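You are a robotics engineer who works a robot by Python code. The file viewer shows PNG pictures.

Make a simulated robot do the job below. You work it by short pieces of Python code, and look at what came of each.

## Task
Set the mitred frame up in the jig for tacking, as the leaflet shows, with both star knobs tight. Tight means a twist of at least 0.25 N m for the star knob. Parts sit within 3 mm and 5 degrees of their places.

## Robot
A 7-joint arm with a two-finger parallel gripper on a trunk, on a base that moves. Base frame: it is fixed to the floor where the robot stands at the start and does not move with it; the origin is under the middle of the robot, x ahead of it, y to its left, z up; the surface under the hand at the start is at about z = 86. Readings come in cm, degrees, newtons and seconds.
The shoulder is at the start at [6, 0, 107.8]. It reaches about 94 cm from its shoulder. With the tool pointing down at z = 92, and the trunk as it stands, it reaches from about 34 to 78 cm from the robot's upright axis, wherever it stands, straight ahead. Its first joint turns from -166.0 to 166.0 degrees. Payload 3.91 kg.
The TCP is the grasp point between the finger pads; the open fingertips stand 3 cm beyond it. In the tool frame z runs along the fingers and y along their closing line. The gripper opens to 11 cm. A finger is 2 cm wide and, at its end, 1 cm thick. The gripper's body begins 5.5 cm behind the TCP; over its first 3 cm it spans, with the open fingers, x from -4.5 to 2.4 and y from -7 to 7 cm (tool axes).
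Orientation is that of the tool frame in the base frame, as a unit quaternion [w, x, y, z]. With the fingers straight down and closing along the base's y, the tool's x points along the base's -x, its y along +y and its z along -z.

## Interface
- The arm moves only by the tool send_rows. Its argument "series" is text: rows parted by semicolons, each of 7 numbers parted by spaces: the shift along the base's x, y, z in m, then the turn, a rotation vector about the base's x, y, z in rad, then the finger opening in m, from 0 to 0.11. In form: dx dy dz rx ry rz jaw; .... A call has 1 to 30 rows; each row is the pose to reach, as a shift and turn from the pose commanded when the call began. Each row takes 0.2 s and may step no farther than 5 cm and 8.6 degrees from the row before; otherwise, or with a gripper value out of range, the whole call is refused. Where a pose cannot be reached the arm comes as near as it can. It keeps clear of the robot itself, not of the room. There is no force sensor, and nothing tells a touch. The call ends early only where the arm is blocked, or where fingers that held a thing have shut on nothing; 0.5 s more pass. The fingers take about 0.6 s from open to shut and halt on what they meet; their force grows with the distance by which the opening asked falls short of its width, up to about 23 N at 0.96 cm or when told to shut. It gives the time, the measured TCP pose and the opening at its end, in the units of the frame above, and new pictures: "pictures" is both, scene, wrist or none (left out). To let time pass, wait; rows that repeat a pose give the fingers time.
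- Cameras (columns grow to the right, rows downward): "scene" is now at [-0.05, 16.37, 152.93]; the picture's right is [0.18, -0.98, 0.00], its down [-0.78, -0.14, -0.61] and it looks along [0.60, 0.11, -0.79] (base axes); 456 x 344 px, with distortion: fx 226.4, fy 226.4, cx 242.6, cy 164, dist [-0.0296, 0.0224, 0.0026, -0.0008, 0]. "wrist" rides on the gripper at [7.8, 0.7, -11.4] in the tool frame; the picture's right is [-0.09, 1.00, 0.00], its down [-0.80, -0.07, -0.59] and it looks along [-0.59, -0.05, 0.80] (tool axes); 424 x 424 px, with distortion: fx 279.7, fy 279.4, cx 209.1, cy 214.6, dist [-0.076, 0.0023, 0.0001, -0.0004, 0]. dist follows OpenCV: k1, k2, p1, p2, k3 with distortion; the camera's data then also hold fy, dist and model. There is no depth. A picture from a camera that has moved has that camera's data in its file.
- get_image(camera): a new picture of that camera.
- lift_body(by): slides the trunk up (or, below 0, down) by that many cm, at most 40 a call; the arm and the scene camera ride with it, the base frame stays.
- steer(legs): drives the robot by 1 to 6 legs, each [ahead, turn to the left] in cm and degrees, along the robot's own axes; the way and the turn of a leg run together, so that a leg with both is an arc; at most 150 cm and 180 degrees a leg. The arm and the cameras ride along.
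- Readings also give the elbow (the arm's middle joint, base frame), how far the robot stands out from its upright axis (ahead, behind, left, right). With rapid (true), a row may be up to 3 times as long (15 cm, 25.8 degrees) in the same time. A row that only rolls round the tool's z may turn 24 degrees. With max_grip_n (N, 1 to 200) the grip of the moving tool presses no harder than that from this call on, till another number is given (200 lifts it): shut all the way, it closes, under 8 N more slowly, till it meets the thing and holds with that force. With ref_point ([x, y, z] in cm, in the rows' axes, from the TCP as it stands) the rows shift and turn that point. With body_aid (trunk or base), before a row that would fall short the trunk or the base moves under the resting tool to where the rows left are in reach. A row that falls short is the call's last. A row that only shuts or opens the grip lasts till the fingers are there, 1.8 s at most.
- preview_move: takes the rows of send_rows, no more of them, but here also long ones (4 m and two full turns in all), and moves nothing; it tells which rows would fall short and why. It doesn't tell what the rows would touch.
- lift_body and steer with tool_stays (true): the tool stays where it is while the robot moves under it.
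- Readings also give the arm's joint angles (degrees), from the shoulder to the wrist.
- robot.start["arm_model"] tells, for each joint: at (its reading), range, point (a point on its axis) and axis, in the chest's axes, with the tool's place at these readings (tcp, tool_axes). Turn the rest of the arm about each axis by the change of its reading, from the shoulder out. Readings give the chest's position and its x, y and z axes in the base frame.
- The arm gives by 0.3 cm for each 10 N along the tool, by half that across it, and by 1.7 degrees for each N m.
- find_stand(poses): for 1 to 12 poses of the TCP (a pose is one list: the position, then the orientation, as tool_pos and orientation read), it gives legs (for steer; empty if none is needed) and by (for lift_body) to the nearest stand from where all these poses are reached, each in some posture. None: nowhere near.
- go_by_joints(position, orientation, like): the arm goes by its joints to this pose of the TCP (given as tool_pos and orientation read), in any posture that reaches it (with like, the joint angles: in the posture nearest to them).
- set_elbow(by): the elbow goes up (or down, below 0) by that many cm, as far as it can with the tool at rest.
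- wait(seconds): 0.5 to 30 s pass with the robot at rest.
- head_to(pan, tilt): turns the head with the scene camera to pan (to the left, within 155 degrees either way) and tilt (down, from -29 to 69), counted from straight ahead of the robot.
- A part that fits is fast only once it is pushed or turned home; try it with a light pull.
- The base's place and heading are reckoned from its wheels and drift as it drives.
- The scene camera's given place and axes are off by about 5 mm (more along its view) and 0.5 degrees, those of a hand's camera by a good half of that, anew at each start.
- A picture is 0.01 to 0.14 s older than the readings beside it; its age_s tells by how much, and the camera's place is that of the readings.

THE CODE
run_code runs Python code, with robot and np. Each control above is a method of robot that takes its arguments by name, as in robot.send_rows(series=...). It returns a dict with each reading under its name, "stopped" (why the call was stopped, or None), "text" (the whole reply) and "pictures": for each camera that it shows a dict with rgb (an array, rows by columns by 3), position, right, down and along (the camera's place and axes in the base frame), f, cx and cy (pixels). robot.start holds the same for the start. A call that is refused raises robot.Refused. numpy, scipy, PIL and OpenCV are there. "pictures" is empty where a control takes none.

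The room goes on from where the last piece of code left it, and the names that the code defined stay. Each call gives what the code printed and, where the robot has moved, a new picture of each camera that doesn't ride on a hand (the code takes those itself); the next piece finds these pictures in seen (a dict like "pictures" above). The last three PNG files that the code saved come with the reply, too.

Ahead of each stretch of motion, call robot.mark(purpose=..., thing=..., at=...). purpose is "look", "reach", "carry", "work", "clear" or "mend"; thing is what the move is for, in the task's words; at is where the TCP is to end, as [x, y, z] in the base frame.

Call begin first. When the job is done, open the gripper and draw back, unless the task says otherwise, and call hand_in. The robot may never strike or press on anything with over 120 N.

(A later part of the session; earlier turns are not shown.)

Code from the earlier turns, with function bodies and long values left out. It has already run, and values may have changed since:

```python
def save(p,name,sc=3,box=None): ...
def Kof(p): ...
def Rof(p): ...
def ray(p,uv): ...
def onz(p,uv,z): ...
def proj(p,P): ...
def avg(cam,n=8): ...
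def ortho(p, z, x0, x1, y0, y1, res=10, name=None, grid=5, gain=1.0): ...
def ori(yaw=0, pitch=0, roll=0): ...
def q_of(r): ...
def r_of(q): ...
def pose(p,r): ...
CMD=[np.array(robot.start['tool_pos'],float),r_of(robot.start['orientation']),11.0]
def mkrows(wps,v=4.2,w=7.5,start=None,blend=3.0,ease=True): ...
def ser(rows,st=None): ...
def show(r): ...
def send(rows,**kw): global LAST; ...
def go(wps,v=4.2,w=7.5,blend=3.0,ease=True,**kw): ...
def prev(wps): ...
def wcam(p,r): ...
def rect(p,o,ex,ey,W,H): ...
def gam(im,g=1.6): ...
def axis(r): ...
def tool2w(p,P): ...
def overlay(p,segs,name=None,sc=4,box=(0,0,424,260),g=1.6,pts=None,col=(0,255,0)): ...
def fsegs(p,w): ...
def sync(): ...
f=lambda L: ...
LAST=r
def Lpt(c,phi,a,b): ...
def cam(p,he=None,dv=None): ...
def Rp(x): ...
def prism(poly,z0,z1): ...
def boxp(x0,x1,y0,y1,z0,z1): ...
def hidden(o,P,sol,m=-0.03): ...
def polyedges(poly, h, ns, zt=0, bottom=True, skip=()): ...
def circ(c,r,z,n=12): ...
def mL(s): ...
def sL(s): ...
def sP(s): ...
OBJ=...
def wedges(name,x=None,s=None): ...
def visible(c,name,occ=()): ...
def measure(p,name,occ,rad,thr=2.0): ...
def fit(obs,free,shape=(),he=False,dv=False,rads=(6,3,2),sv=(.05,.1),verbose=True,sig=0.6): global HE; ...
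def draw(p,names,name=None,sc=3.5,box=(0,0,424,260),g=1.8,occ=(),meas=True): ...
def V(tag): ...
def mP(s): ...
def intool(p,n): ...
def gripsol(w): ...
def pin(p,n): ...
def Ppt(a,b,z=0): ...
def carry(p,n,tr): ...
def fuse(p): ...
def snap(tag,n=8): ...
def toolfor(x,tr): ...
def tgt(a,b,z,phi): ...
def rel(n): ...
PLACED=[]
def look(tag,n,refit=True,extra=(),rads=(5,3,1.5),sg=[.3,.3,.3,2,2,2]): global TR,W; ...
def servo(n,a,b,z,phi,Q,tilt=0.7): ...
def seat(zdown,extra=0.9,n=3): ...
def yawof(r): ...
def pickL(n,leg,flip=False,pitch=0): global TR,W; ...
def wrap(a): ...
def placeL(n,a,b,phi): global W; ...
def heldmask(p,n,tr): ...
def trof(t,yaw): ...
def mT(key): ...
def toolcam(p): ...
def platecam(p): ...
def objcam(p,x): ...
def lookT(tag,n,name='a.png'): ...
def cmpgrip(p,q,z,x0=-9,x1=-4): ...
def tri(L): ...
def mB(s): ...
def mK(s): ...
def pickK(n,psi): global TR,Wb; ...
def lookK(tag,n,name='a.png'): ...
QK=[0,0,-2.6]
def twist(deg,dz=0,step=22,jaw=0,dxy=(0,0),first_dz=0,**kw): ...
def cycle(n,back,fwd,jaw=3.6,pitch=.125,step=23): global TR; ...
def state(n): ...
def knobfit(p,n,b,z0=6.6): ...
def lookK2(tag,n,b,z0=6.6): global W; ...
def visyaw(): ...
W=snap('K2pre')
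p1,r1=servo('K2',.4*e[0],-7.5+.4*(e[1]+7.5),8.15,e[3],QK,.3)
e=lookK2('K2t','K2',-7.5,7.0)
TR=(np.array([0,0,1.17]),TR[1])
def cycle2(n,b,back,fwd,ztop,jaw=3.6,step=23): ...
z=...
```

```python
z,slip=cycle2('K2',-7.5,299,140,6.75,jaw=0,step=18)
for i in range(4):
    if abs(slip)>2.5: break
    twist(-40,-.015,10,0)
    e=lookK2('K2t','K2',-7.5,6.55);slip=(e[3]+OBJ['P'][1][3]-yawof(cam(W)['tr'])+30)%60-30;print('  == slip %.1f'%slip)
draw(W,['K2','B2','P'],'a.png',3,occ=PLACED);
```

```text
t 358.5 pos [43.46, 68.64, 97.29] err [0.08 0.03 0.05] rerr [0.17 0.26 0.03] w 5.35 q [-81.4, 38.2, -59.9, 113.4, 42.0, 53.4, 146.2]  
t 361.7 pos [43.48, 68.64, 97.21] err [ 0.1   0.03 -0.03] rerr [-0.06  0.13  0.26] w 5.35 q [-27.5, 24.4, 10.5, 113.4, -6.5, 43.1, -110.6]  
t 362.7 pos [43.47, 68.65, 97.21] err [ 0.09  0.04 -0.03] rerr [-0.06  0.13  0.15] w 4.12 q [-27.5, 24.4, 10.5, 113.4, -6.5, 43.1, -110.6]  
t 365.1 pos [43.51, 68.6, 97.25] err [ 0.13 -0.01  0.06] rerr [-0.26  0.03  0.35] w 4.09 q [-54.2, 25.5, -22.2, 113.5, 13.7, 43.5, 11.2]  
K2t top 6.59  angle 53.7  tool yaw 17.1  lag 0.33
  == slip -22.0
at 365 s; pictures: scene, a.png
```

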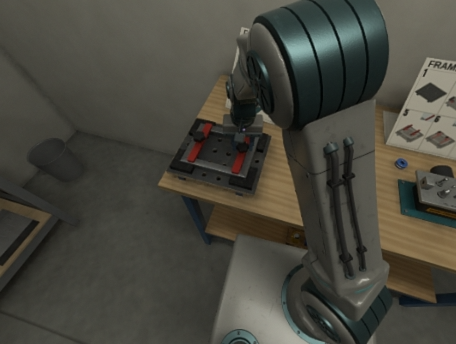

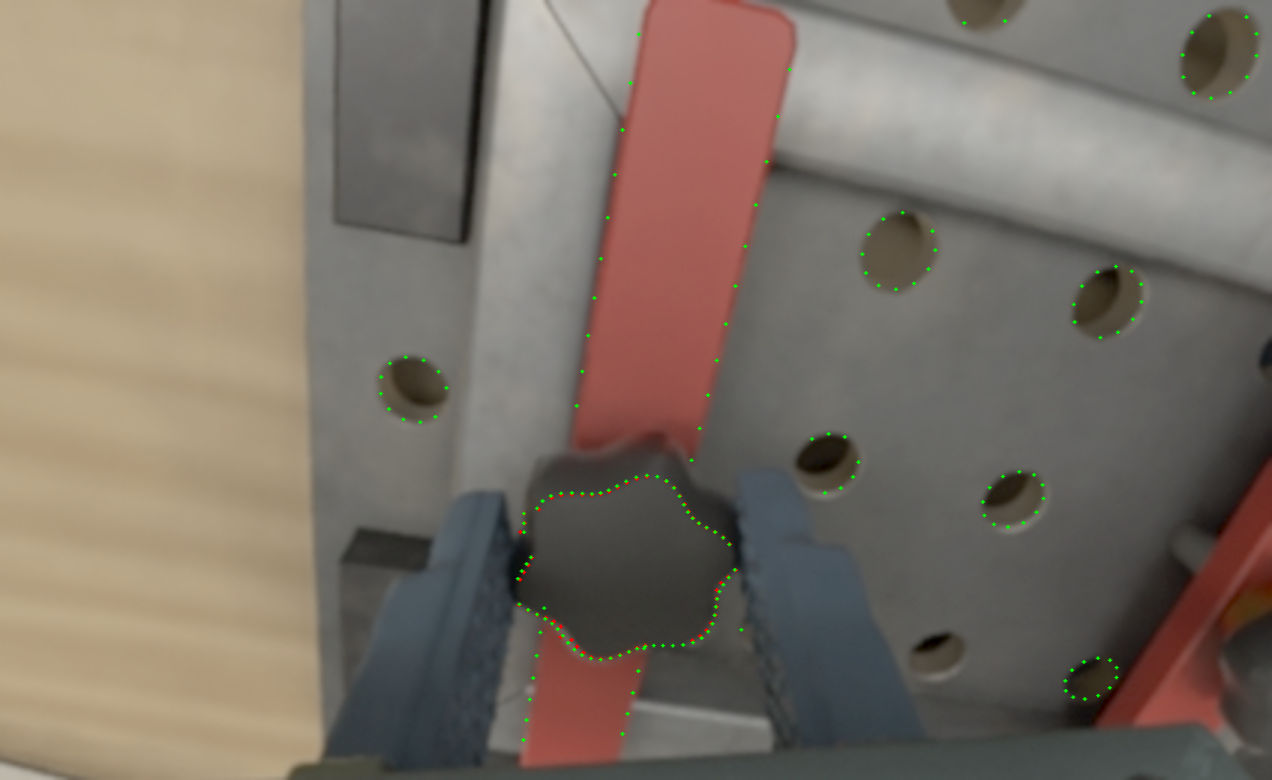

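```python
twist(-22,0,6,0);lookK2('K2f','K2',-7.5);print('vis yaw',visyaw(),'cmd',yawof(CMD[1]))
twist(-4.5,0,1.2,0);lookK2('K2f','K2',-7.5);print('vis yaw',visyaw(),'cmd',yawof(CMD[1]))
```

```text
t 366.2 pos [43.48, 68.49, 97.23] err [ 0.1  -0.12  0.04] rerr [-0.26 -0.01  0.97] w 4.15 q [-57.9, 26.3, -26.8, 113.5, 16.6, 44.0, 29.9]  
K2f top 6.59  angle 53.8  tool yaw -4.2  lag 1.04
vis yaw -4.083461409970497 cmd -5.2147692022728345
t 367.4 pos [43.44, 68.5, 97.23] err [ 0.06 -0.11  0.04] rerr [-0.27 -0.11  0.43] w 4.12 q [-58.9, 26.4, -28.0, 113.5, 17.3, 44.1, 34.6]  
K2f top 6.58  angle 53.7  tool yaw -9.3  lag 0.44
vis yaw -9.15176477021762 cmd -9.714754727318676
at 367 s; pictures: scene
```

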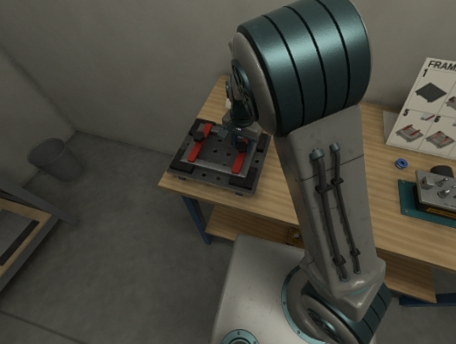

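```python
robot.mark(purpose='clear',thing='star knob',at=[43,73,112])
send([(CMD[0],CMD[1],5.6)]);PLACED.append('K2')
go([(CMD[0]+[0,0,4],None,5.6,2.2),((43,73,112),ori(1.5),5.6,3.6)])
W=snap('final',16);fit([(W,['P'],PLACED)],{},dv=True,rads=(4,2),sv=(.05,.06))
ortho(platecam(W),2.55,-13,14,-16,16,45,'a.png',0,1.6)
for n in ['B1','B2']:
    OBJ[n][1][2]=OBJ['P'][1][2]+3.65;fit([(W,[n],['K1','K2'])],{n:[.3,.3,0,3,0,0]},rads=(2,1.5),verbose=False);print(n,rel(n))
for n in ['K1','K2']:
    fit([(W,[n],[])],{n:[.3,.3,0,5,0,0]},rads=(2,1.5),verbose=False);print(n,rel(n))
for n in ['T1','T2','S1','S2','A','B','C','D']:
    fit([(W,[n],[m for m in PLACED if m[0] in 'BK' and len(m)==2])],{n:[.2,.2,0,2,0,0]},rads=(2,1.5),verbose=False);print(n,rel(n))
S6=avg('scene',8);save(S6,'b.png',3)
save(gam(V('K2f')['rgb'],1.8),'c.png',6,(300,100,424,240))
```

```text
t 368.0 pos [43.39, 68.69, 97.25] err [0.01 0.08 0.06] rerr [-0.27 -0.11 -0.16] w 5.62 q [-59.0, 26.5, -28.1, 113.5, 17.4, 44.1, 35.1]  
t 369.8 pos [42.99, 73.19, 112.06] err [-0.01  0.19  0.06] rerr [ 0.23  0.12 -0.01] w 5.62 q [-64.1, 18.8, -29.8, 96.7, 10.2, 67.2, 34.5]  
final/P n85 0.26
  dv final [ 0.03 -0.02  0.01 -0.01 -0.03  0.  ]
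B1 [ 0.05  7.45  3.65 -0.15  0.    0.  ]
B2 [-0.16 -7.51  3.65 -0.14  0.    0.  ]
K1 [-0.01  7.52  6.62 31.43  0.    0.  ]
K2 [-0.01 -7.48  6.58 53.52  0.    0.  ]
T1 [  7.58  -0.21   2.58 -90.39   0.     0.  ]
T2 [-7.62  0.13  2.58 90.33  0.    0.  ]
S1 [   0.06   -9.79    2.58 -180.39    0.      0.  ]
S2 [ 0.    9.87  2.58 -0.09  0.    0.  ]
A [ 10.12 -12.44   1.78  90.83   0.74   0.33]
B [ 10.13  12.77   1.77 180.09   0.     0.  ]
C [ -9.97  12.54   1.77 -89.53   0.     0.  ]
D [ -9.99 -12.62   1.77   0.23   0.     0.  ]
at 370 s; pictures: scene, a.png, b.png, c.png
```

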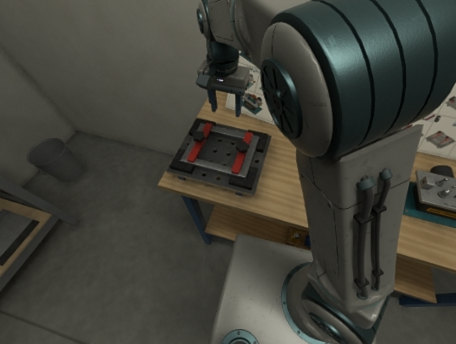

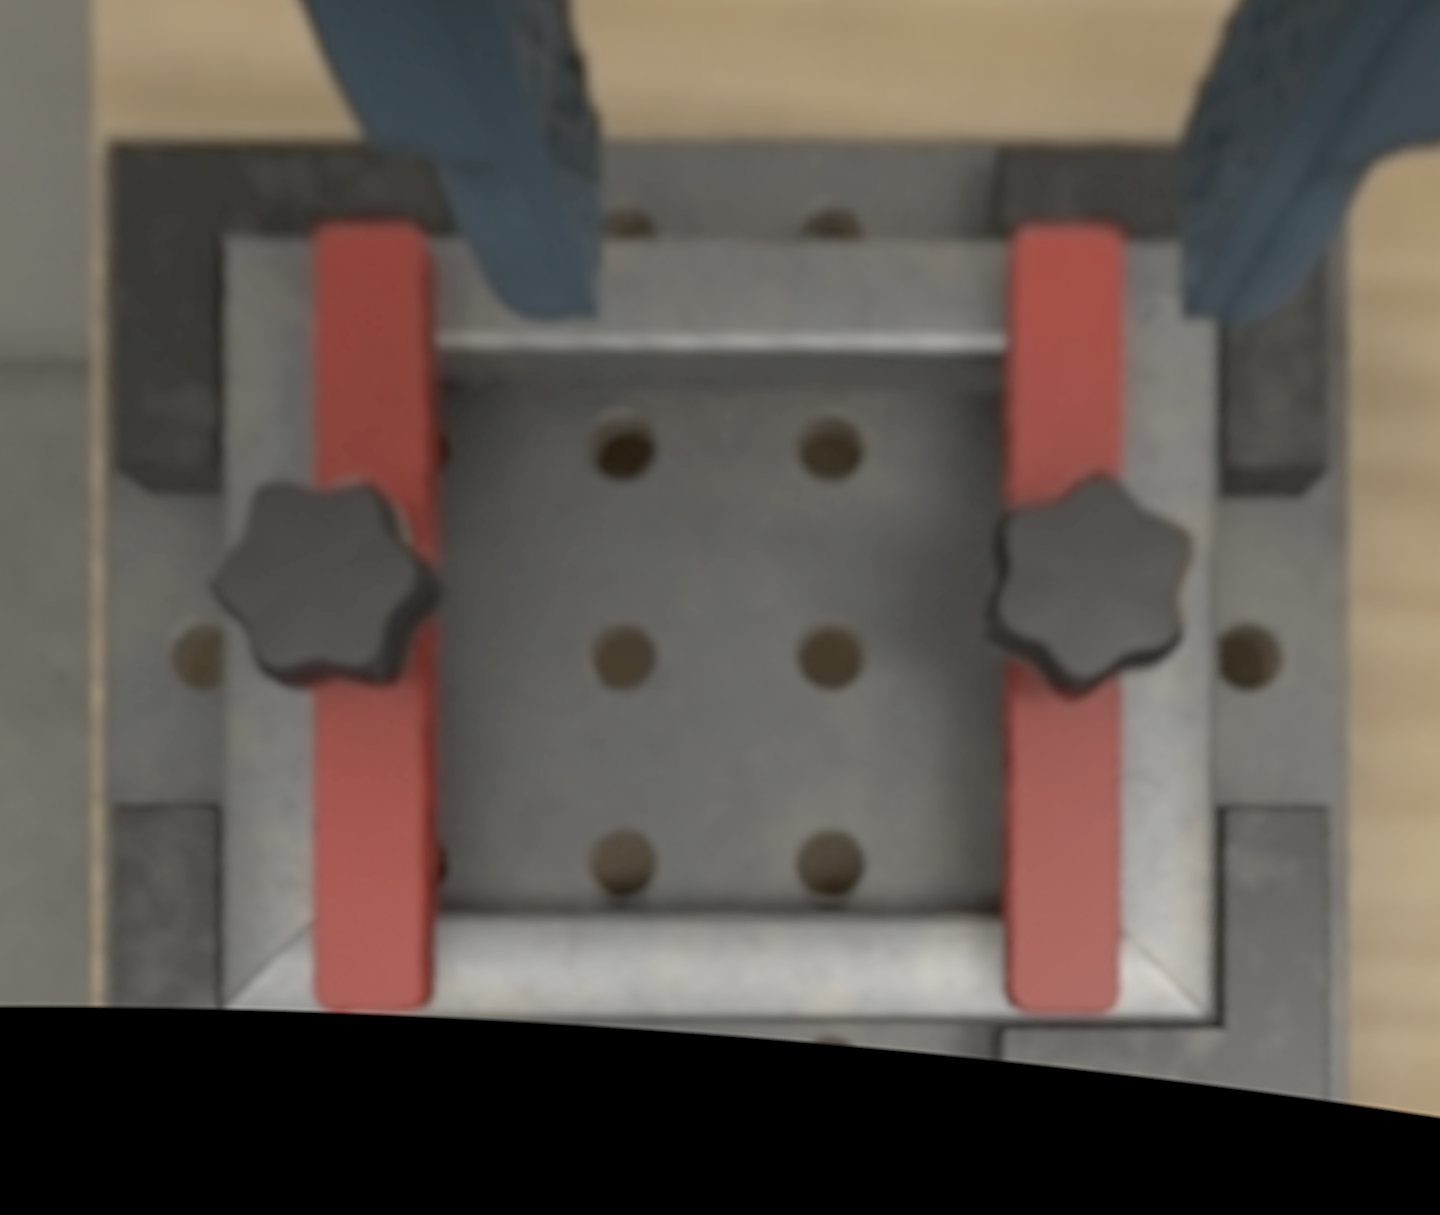

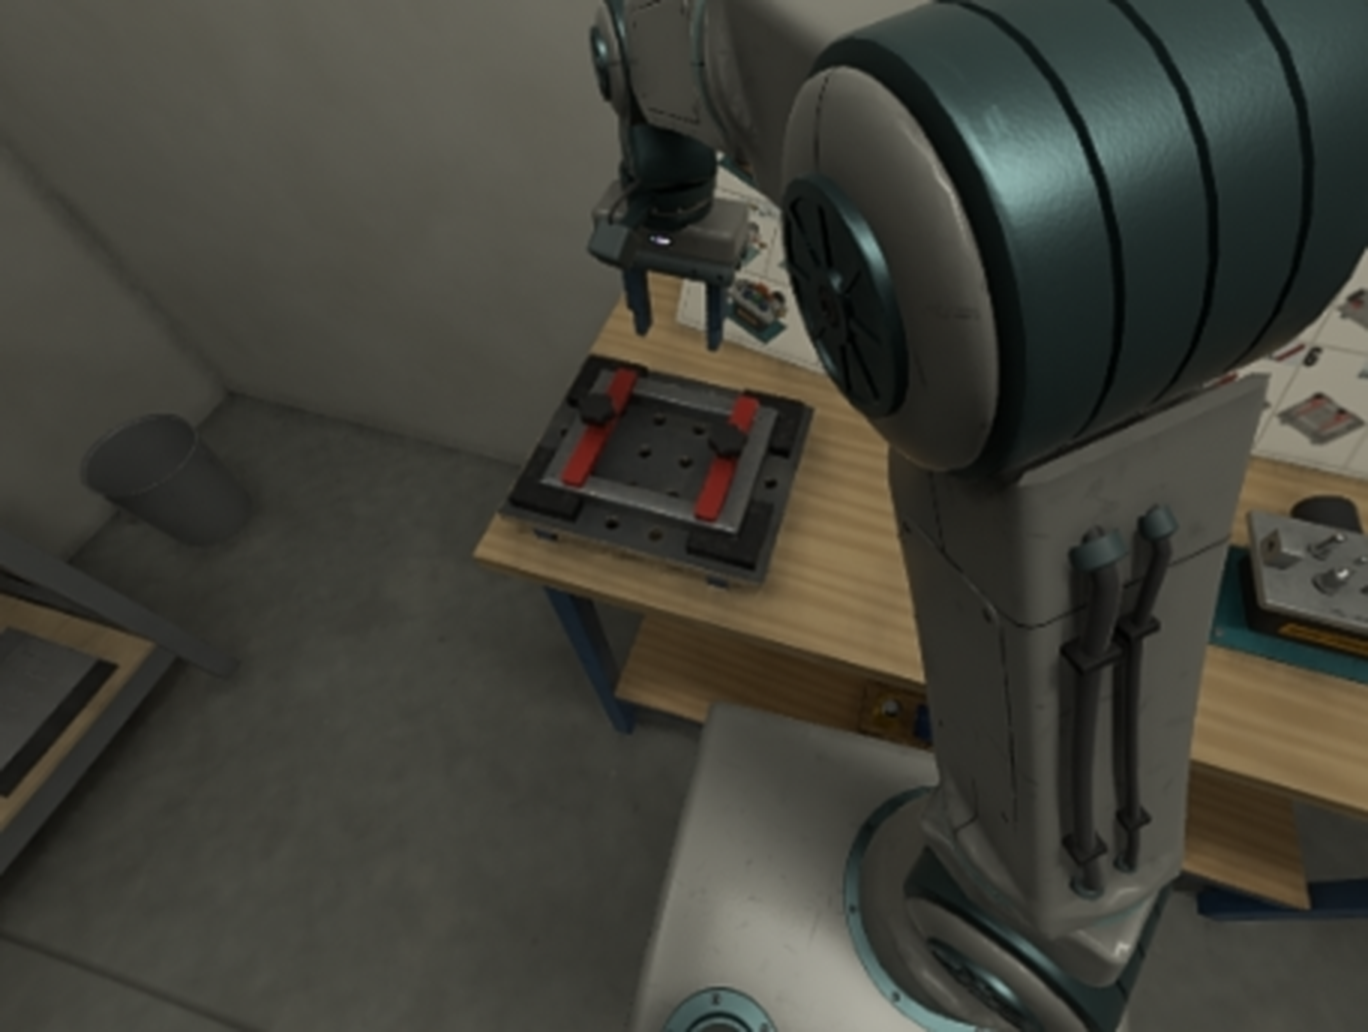

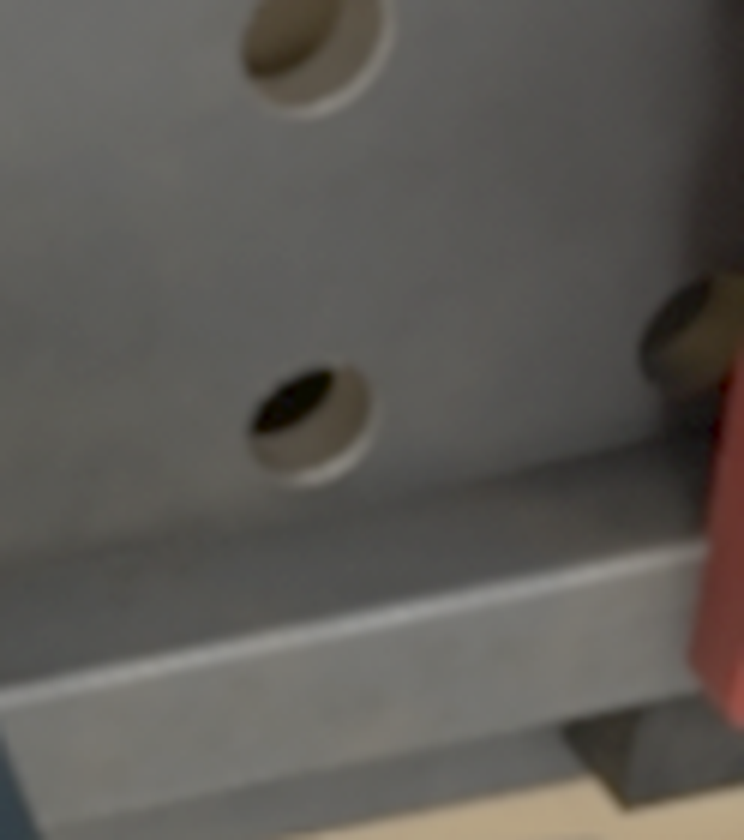

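Request:
hand_in()

```text
Handed in.
```

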